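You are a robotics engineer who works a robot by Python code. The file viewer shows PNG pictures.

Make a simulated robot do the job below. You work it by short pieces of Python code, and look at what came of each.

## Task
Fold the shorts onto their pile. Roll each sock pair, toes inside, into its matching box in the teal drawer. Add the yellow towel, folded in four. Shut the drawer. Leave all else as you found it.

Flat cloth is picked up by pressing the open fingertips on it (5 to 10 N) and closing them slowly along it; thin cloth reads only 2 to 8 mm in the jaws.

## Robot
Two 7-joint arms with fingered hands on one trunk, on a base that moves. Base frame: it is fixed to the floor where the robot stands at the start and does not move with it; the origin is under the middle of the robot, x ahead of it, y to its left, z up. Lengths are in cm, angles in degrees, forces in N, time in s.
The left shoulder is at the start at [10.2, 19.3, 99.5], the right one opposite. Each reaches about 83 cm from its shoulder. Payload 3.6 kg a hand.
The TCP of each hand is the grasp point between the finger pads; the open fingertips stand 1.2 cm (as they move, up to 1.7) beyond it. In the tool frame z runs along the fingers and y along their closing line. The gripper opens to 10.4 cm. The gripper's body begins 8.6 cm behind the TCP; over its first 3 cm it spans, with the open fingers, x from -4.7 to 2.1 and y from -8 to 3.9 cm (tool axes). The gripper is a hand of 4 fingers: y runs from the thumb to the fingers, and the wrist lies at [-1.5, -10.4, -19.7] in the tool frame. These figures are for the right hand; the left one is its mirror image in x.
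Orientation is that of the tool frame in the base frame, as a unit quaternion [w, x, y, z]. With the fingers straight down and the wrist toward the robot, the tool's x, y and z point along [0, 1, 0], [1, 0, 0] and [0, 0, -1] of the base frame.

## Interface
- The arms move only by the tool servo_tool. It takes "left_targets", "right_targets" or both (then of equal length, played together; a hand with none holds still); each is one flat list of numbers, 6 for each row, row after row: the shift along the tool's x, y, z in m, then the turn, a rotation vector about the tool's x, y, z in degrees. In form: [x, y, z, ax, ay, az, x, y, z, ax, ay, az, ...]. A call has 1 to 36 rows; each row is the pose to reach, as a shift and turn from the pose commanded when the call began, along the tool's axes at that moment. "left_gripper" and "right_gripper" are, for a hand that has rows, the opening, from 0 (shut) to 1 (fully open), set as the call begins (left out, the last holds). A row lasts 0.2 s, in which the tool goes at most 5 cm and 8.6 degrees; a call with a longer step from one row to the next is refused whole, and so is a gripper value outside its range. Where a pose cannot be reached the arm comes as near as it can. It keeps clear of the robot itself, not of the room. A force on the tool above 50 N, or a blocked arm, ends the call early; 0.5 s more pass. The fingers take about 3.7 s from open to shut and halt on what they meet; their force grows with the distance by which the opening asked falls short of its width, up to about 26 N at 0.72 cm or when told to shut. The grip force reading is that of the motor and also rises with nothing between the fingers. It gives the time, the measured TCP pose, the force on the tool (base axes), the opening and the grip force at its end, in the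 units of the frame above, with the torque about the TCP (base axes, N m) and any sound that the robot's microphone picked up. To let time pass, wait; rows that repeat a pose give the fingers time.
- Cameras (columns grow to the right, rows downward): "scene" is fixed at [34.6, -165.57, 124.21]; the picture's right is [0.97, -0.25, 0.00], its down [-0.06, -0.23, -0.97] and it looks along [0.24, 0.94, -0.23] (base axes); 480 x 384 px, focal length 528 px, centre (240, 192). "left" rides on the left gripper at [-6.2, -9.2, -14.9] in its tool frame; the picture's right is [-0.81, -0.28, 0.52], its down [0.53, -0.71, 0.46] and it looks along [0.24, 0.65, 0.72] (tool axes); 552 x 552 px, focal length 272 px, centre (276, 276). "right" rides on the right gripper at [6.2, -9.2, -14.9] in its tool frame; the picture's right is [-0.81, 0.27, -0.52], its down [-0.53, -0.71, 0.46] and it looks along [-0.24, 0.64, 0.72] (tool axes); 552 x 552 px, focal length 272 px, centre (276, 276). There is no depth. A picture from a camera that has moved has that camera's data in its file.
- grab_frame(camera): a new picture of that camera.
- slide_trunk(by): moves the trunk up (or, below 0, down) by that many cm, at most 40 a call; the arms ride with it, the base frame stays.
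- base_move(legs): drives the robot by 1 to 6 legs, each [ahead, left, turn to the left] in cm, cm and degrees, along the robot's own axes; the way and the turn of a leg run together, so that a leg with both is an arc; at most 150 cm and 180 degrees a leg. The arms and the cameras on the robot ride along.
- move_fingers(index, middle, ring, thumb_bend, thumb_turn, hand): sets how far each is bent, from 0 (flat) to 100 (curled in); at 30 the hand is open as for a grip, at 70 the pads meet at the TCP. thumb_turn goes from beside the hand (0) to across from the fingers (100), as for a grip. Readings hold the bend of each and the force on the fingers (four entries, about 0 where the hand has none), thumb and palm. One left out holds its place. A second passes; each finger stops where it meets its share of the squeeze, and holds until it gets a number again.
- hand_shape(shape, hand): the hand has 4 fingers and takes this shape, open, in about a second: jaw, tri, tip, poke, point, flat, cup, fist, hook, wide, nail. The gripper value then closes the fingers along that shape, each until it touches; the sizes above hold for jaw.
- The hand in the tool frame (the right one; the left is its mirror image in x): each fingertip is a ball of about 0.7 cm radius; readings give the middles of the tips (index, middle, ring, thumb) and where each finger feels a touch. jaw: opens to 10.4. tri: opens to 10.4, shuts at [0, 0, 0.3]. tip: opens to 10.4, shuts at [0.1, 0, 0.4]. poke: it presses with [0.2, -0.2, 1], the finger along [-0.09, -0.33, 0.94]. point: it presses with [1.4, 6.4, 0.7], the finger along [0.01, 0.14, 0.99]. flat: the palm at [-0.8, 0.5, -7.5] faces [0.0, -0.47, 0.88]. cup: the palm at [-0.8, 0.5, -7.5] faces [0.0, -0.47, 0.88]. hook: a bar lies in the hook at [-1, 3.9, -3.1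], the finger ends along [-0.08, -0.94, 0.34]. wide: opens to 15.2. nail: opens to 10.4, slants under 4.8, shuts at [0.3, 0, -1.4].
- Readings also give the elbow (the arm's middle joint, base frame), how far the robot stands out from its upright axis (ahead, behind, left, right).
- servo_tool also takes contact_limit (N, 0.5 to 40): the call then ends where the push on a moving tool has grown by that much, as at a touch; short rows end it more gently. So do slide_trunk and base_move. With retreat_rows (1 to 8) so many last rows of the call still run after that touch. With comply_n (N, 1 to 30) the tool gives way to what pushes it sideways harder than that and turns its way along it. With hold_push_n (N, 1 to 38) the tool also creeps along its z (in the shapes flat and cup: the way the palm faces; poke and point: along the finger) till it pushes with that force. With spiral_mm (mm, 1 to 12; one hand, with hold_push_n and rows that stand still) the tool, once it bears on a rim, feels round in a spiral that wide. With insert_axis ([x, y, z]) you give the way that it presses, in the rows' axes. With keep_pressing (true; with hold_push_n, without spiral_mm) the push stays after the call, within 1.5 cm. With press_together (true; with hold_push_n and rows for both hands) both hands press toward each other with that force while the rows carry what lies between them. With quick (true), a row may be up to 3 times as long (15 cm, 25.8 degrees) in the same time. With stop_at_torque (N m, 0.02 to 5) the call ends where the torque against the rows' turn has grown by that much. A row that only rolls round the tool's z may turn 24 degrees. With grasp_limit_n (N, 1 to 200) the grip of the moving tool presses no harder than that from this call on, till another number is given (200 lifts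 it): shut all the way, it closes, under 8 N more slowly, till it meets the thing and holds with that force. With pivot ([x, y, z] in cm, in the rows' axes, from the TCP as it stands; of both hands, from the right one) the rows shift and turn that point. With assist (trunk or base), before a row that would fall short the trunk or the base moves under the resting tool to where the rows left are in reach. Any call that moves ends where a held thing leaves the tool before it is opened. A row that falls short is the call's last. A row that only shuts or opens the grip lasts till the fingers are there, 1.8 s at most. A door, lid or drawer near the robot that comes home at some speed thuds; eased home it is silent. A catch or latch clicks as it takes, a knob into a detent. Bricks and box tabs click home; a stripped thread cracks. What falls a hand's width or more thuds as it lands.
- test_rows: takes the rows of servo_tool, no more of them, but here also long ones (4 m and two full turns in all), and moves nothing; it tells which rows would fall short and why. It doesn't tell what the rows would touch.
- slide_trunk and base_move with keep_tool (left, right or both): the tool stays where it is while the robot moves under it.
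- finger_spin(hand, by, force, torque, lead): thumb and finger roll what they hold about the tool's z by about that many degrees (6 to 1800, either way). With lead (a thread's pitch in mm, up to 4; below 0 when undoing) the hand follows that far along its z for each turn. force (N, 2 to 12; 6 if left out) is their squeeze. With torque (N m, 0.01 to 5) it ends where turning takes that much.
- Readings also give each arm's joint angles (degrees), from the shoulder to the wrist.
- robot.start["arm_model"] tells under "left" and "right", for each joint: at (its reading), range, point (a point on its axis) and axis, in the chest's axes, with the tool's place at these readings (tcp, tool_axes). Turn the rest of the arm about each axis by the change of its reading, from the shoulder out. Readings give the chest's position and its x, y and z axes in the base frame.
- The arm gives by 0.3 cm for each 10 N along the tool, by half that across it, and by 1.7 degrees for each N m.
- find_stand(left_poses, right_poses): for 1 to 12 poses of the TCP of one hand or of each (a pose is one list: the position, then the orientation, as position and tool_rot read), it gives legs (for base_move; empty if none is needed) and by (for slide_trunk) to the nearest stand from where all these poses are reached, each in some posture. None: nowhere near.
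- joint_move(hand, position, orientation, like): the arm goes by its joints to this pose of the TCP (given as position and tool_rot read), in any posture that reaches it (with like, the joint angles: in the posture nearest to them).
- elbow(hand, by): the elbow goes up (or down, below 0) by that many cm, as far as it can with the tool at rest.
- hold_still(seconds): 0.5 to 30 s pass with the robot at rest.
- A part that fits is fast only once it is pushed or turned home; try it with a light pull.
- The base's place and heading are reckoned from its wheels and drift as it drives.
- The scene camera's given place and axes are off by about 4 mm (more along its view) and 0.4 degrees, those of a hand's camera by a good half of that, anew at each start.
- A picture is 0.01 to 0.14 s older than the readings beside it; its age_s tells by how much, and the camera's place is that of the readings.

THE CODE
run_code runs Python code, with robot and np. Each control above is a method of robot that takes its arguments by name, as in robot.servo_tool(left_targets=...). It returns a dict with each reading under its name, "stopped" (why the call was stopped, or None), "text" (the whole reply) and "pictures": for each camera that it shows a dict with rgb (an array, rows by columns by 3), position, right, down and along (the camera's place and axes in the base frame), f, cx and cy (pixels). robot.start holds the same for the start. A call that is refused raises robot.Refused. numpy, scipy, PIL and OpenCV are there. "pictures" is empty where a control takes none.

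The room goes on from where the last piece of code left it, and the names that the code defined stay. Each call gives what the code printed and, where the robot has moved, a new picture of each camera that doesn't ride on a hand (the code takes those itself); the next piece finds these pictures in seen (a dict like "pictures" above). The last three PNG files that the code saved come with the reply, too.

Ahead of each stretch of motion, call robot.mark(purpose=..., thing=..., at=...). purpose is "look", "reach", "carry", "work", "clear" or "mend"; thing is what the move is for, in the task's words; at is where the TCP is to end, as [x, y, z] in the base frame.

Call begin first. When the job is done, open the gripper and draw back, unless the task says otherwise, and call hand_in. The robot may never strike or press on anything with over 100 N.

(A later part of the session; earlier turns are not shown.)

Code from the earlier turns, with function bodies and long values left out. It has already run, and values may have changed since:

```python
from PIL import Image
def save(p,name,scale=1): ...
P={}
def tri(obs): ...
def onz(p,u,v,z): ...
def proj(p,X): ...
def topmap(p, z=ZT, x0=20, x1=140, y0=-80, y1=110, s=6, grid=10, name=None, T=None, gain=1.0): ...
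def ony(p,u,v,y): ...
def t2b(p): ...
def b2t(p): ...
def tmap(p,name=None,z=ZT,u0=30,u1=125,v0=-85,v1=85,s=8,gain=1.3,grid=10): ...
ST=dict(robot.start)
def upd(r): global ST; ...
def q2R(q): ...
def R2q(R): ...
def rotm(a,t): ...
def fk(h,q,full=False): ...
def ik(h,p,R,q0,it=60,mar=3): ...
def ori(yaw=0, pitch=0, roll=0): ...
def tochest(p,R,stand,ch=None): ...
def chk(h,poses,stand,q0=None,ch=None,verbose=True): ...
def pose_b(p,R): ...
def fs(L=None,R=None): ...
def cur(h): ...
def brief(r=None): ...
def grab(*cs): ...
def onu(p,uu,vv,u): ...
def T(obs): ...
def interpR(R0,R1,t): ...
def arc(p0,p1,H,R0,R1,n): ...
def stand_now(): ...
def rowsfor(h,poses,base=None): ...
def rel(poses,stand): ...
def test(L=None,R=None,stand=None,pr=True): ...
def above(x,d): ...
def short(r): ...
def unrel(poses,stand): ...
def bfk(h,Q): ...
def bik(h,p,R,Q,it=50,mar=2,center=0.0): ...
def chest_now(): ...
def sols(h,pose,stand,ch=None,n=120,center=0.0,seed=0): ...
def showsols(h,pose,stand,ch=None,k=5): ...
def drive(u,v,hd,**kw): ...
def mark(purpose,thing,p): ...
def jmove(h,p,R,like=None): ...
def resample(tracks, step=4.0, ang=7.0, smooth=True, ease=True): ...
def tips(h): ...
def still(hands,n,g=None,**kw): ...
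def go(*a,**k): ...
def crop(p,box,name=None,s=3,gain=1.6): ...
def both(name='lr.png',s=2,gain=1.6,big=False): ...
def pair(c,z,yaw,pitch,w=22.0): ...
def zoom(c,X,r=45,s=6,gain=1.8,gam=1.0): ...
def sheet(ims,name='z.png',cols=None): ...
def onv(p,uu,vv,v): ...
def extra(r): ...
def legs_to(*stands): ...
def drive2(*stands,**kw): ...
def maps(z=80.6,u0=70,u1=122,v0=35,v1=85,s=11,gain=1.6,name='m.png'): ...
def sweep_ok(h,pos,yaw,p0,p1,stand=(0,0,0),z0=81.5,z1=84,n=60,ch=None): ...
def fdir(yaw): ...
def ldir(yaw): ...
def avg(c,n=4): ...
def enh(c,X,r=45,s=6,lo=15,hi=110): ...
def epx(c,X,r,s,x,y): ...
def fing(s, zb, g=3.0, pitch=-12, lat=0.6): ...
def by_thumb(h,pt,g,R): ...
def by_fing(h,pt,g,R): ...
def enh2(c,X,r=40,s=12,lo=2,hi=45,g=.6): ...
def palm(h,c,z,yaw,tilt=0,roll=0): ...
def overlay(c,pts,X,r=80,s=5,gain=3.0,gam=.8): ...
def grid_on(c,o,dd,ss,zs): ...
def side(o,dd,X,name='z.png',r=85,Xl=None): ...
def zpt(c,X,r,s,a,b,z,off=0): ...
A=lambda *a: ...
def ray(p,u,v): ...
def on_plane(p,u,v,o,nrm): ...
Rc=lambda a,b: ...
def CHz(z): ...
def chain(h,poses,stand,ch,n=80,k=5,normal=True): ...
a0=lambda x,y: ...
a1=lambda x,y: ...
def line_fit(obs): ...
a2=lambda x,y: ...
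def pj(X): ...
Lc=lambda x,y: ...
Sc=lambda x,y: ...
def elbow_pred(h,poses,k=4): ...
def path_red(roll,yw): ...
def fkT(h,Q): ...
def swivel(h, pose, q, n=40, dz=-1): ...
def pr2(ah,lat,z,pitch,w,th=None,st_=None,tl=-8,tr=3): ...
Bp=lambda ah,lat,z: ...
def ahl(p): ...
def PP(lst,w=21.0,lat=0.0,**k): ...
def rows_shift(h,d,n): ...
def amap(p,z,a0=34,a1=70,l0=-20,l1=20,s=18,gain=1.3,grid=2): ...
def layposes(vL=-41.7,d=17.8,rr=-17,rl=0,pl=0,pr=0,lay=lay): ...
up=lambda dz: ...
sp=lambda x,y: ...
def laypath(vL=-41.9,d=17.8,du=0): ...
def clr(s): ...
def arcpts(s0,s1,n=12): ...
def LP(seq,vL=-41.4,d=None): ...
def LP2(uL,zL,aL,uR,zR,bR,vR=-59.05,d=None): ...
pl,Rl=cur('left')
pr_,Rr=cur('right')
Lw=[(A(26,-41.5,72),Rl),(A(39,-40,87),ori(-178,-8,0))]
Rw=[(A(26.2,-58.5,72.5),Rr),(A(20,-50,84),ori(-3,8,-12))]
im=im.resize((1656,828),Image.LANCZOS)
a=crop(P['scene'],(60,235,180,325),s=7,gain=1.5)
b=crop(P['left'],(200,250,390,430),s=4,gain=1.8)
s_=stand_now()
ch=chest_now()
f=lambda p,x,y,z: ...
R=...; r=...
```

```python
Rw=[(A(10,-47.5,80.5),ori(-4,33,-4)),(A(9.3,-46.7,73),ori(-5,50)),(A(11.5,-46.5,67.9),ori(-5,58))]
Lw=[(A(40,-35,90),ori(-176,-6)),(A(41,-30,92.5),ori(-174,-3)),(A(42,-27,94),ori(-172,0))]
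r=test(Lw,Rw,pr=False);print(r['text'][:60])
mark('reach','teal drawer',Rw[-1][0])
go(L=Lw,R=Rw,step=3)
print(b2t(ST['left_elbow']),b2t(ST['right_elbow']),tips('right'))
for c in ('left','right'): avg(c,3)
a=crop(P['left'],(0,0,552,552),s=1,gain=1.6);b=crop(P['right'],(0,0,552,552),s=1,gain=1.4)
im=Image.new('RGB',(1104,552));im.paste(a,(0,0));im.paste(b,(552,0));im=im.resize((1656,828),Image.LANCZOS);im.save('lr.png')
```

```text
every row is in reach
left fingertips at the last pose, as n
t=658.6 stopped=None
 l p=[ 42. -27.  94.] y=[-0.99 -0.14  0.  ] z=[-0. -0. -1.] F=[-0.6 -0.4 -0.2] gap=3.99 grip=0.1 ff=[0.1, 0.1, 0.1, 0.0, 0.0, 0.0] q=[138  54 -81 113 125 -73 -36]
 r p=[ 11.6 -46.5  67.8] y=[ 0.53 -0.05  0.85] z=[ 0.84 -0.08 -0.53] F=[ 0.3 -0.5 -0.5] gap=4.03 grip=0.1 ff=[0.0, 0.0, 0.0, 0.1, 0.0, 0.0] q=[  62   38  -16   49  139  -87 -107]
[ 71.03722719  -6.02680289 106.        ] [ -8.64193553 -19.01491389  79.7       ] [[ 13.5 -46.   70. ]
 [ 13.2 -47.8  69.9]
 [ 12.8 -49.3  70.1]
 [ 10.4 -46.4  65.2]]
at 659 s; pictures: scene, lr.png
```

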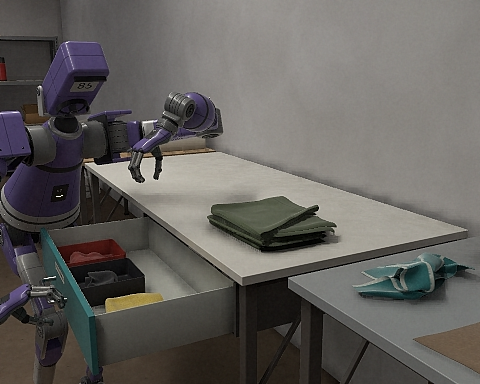

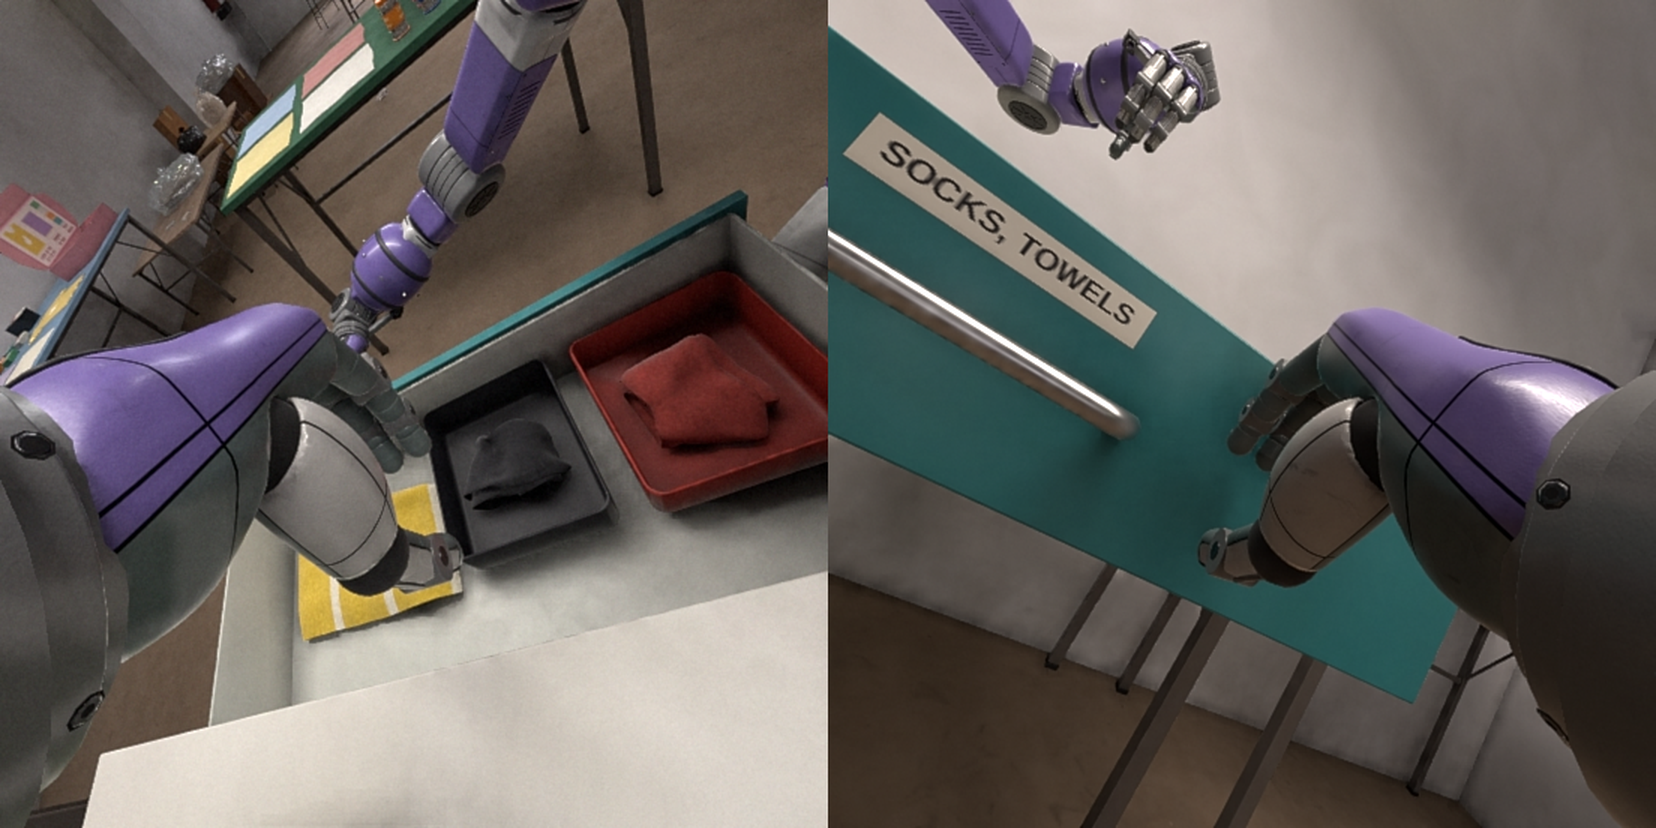

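```python
p0,R0=cur('right')
mark('work','teal drawer',A(45.2,-46.5,67.8))
steps=[0.6,0.9,1.0,1.3,1.7]+[2.0]*11+[1.5,1.1,0.7]
cum=np.cumsum(steps);print(cum[-1]+p0[0])
rows=[float(x) for c in cum for x in (*(R0.T@np.array([c,0,0])/100),0,0,0)]
r=upd(robot.servo_tool(right_targets=rows));extra(r);brief()
if not r['stopped']:
    r=upd(robot.servo_tool(right_targets=rows_shift('right',[4.2,0,0],14),contact_limit=12));extra(r);brief()
    print(r['text'][:700])
print(tips('right'),b2t(ST['right_elbow']))
for c in ('left','right','scene'): avg(c,3)
a=crop(P['left'],(0,0,552,552),s=1,gain=1.6);b=crop(P['right'],(0,0,552,552),s=1,gain=1.4)
im=Image.new('RGB',(1104,552));im.paste(a,(0,0));im.paste(b,(552,0));im=im.resize((1656,828),Image.LANCZOS);im.save('lr.png')
crop(P['scene'],(80,180,280,360),name='s.png',s=5,gain=1.5)
```

```text
42.39810473698057
   >> right_touch: [[0.97, 2.93, 1.27], -, -, -]
t=662.9 stopped=None
 l p=[ 42.  -27.1  94. ] y=[-0.99 -0.14  0.  ] z=[-0. -0. -1.] F=[-0.4 -0.  -0.1] gap=3.99 grip=0.0 ff=[0.1, 0.0, 0.0, 0.0, 0.1, 0.1] q=[138  54 -81 113 125 -73 -36]
 r p=[ 42.  -46.5  67.8] y=[ 0.53 -0.05  0.85] z=[ 0.85 -0.07 -0.53] F=[-8.6  0.5 -3.4] gap=3.99 grip=0.1 ff=[8.9, 0.0, 0.0, 0.0, 0.0, 0.0] q=[  70   10  -28   53  126  -57 -105]
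   >> right_touch: [[1.05, 2.85, 1.2], -, -, -]
   >> heard: thud
   >> stopped in row 14 (right hand): the force on the tool changed by as much as was asked; the commanded pose now lies on the row's line, as far along as the tool got
t=666.1 stopped=stopped in row 14 (right hand): the force on the tool changed by as much as was asked; the commanded pose now lies on the row's line, as far along as the tool got
 l p=[ 42. -27.  94.] y=[-0.99 -0.14  0.  ] z=[-0. -0. -1.] F=[-0.7  0.4  0.2] gap=3.99 grip=0.0 ff=[0.0, 0.0, 0.0, 0.0, 0.0, 0.0] q=[138  54 -81 113 125 -73 -36]
 r p=[ 44.8 -46.5  67.9] y=[ 0.52 -0.05  0.85] z=[ 0.85 -0.07 -0.52] F=[-10.4   0.7  -1.8] gap=3.91 grip=0.1 ff=[10.6, 0.0, 0.0, 0.1, 0.0, 0.1] q=[  73    7  -30   48  127  -55 -108]
time_s: 666.1
left_position: [47.09, -16.56, 93.97]
left_tool_rot: [0.002, 0.826, -0.564, 0.0]
left_force: [-0.8, 0.2, 0.2]
left_moment: [-0.03, -0.12, 0.02]
left_finger_gap: 3.99
left_grip_force: 0.0
left_shape: jaw
left_bend: [55.0, 54.0, 55.0, 54.0, 100.0]
left_finger forces: [0.0, 0.0, 0.0, 0.0, 0.0, 0.0]
left_fingertips: [[-0.68, 2.59, 0.44], [1.04, 2.71, 0.4], [2.76, 2.66, -0.04], [-0.04, -2.79, 0.27]]
left_joint angles: [138.4, 53.7, -80.9, 112.9, 124.8, -73.1, -35.7]
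left_elbow: [70.5, 10.6, 106.0]
right_position: [54.33, -34.89, 67.86]
right_tool_rot: [0.318, 0.571, 0.66, 0.37]
right_force: [-10.3, -1.7, -1.8]
right_moment: [0.09, -0.26, 0.12]
right_finger_gap: 3.91
right_grip_force
[[ 46.6 -46.1  70. ]
 [ 46.4 -47.9  69.9]
 [ 45.9 -49.4  70.2]
 [ 43.6 -46.4  65.3]] [  8.85429499 -21.94952073  77.7       ]
at 666 s; pictures: scene, lr.png, s.png
```

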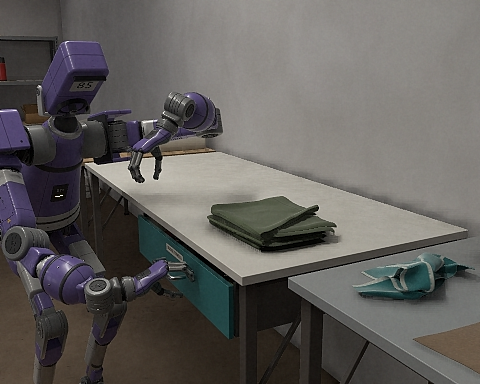

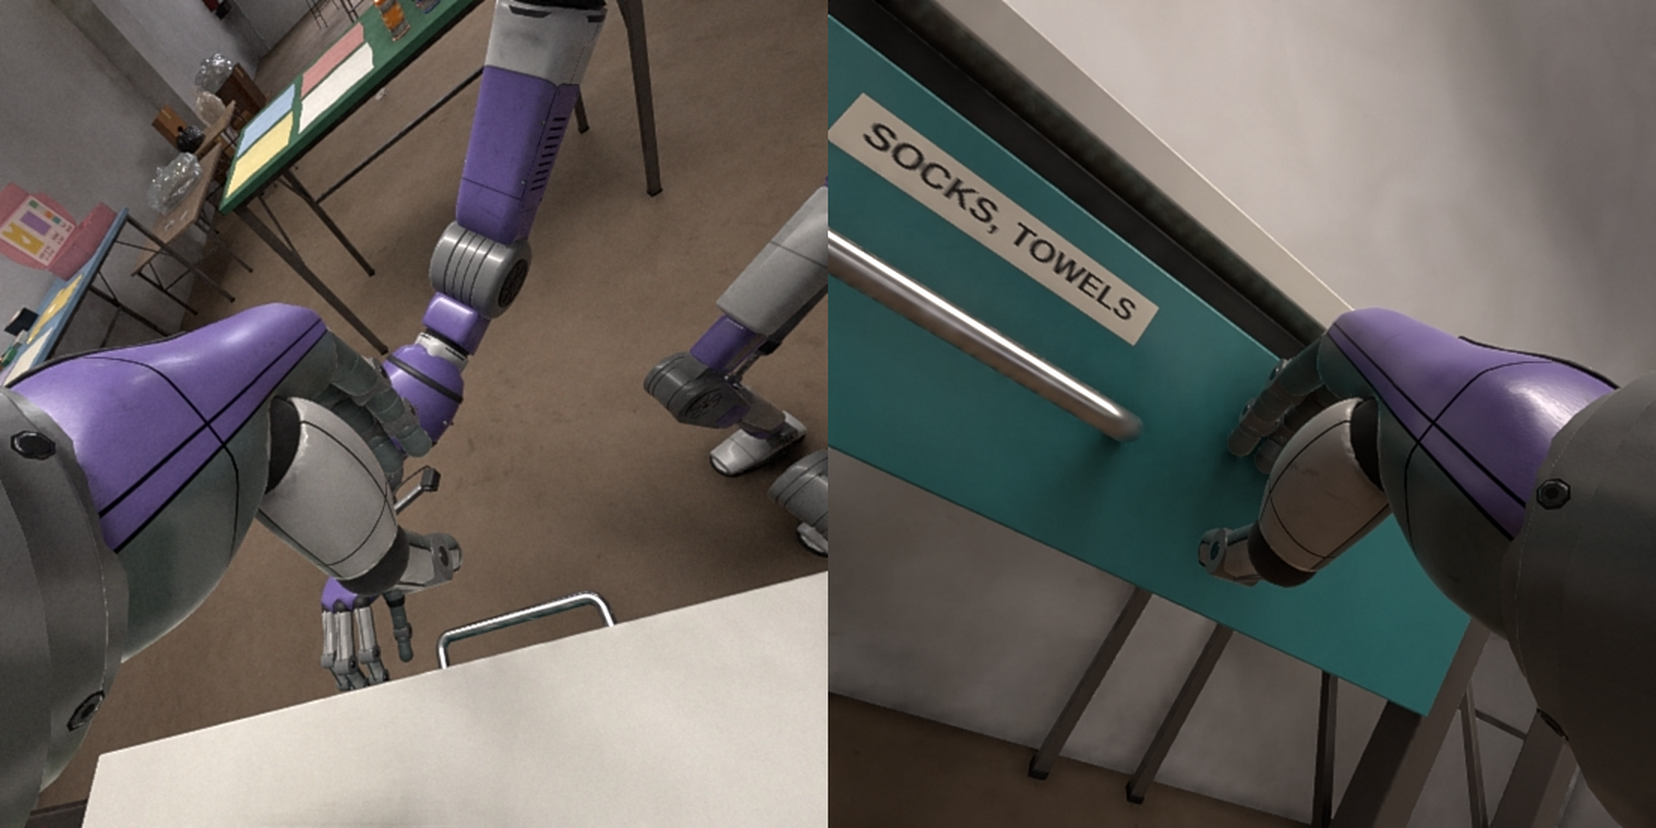

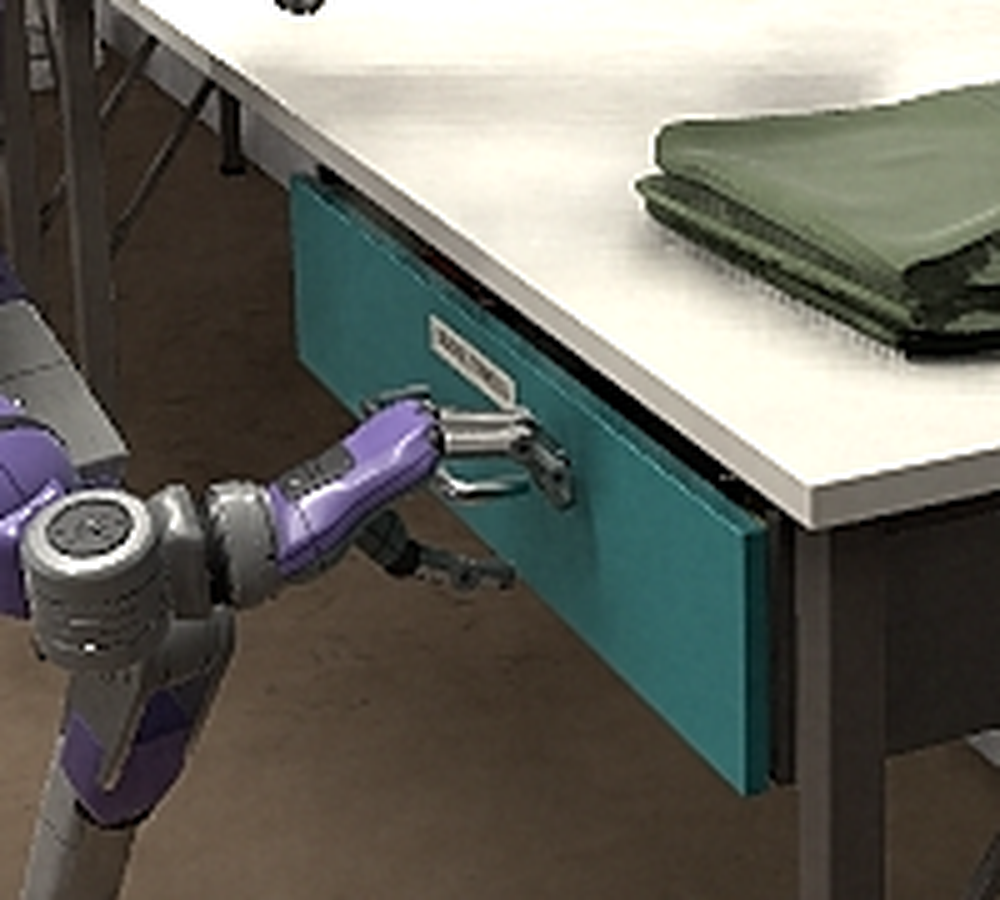

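```python
Rw=[(A(40,-46.3,68.2),cur('right')[1]),(A(27,-44,76),ori(-12,48))]
mark('clear','teal drawer',Rw[-1][0])
go(R=Rw,step=2.6)
avg('scene',8);S0=robot.start['pictures']['scene']
a=crop(S0,(100,120,480,384),s=2,gain=1.3);b=crop(P['scene'],(100,120,480,384),s=2,gain=1.3)
sheet([a,b],'s.png')
a=crop(S0,(200,260,270,350),s=8,gain=1.7);b=crop(P['scene'],(200,260,270,350),s=8,gain=1.7)
sheet([a,b],'z.png')
crop(P['scene'],(195,185,350,260),name='p.png',s=9,gain=1.4)
```

```text
t=668.5 stopped=None
 l p=[ 42. -27.  94.] y=[-0.99 -0.14  0.  ] z=[-0. -0. -1.] F=[-0.8  0.2  0.1] gap=3.99 grip=0.0 ff=[0.1, 0.0, 0.1, 0.0, 0.0, 0.1] q=[138  54 -81 113 125 -73 -36]
 r p=[ 27.5 -43.8  76.2] y=[ 0.65 -0.14  0.74] z=[ 0.73 -0.16 -0.67] F=[ 0.3 -0.3 -0.6] gap=4.07 grip=0.1 ff=[0.0, 0.0, 0.1, 0.0, 0.0, 0.0] q=[ 59  44 -29  98 123 -38 -74]
at 669 s; pictures: scene, s.png, z.png, p.png
```

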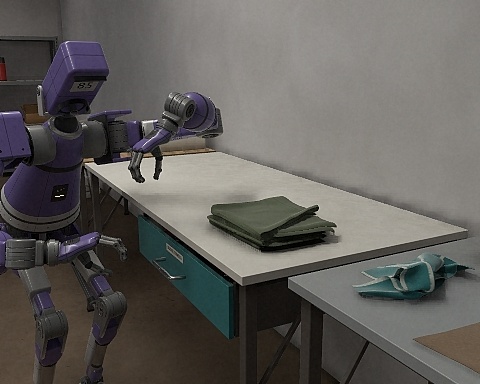

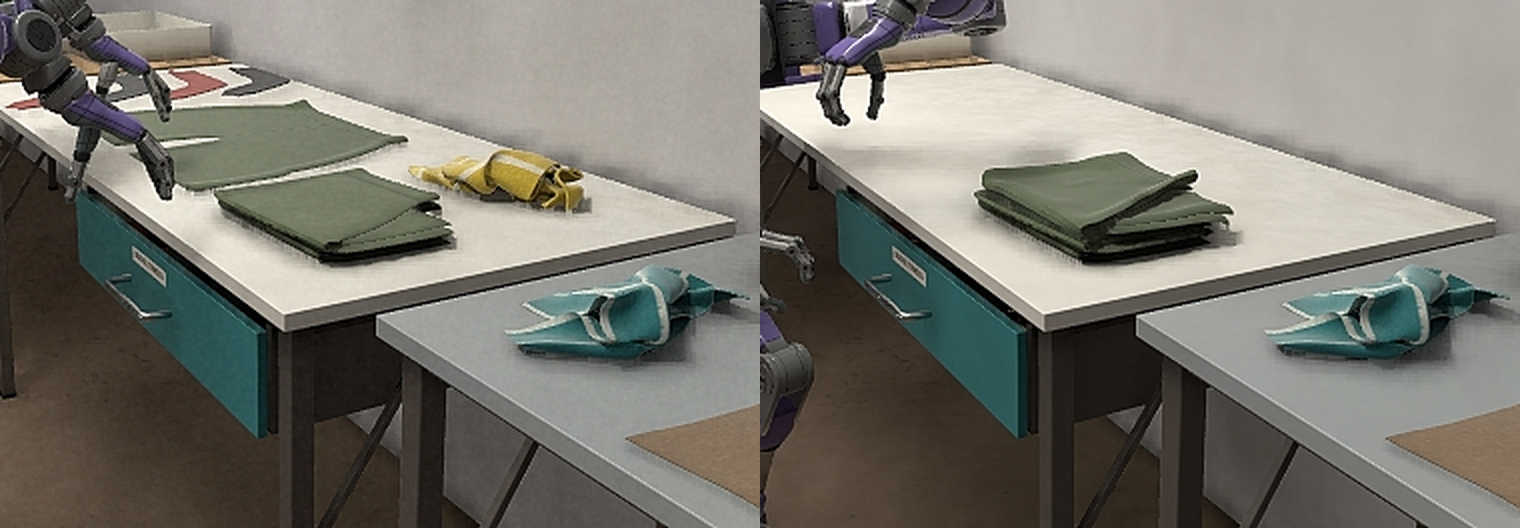

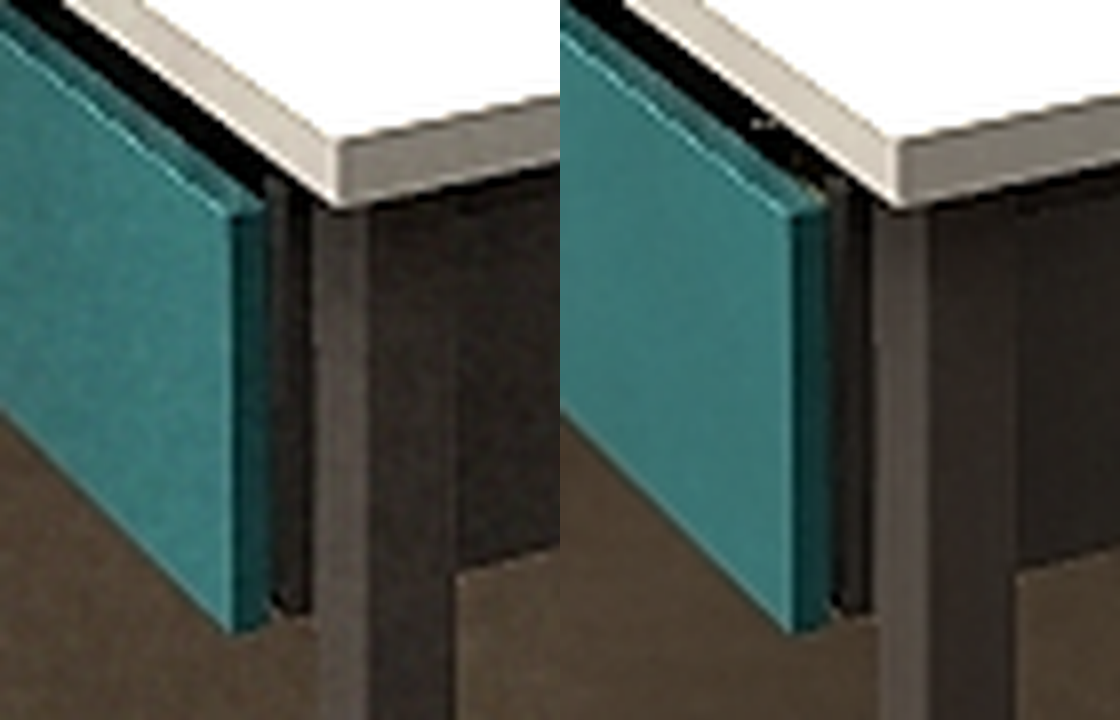

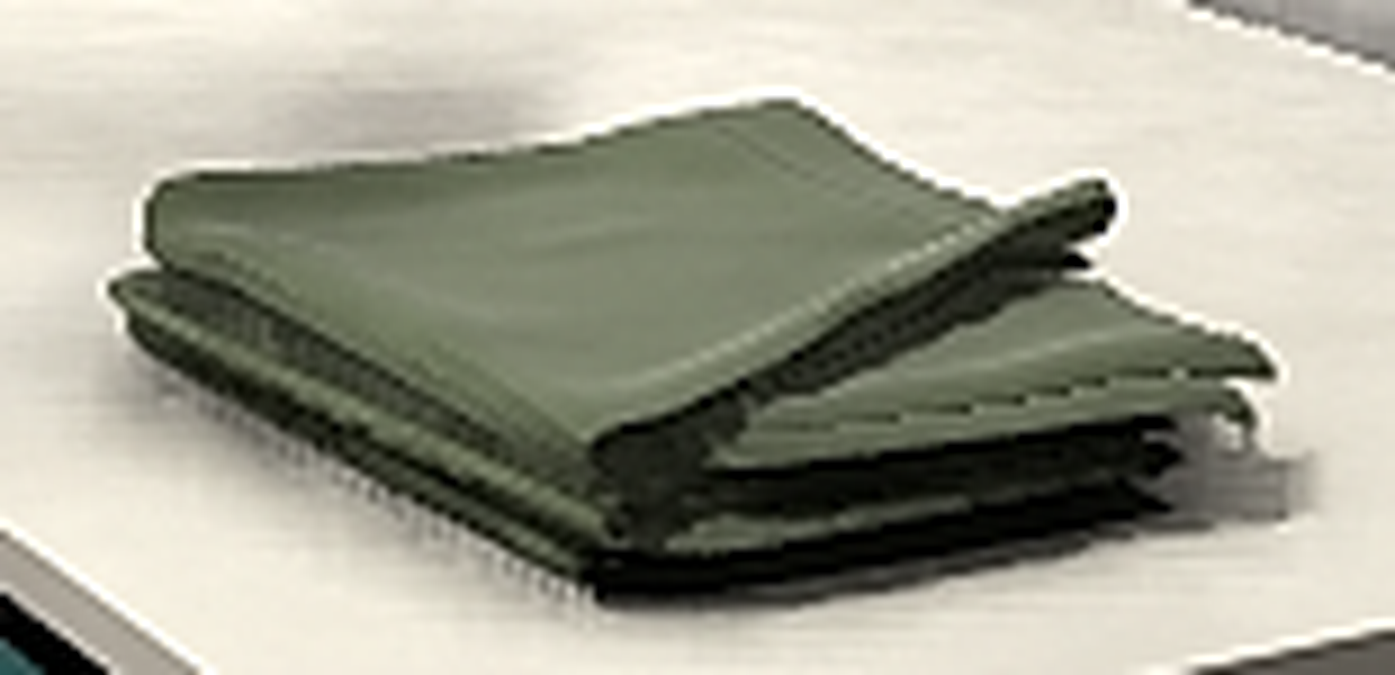

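Request:
hand_in()

```text
Handed in.
```

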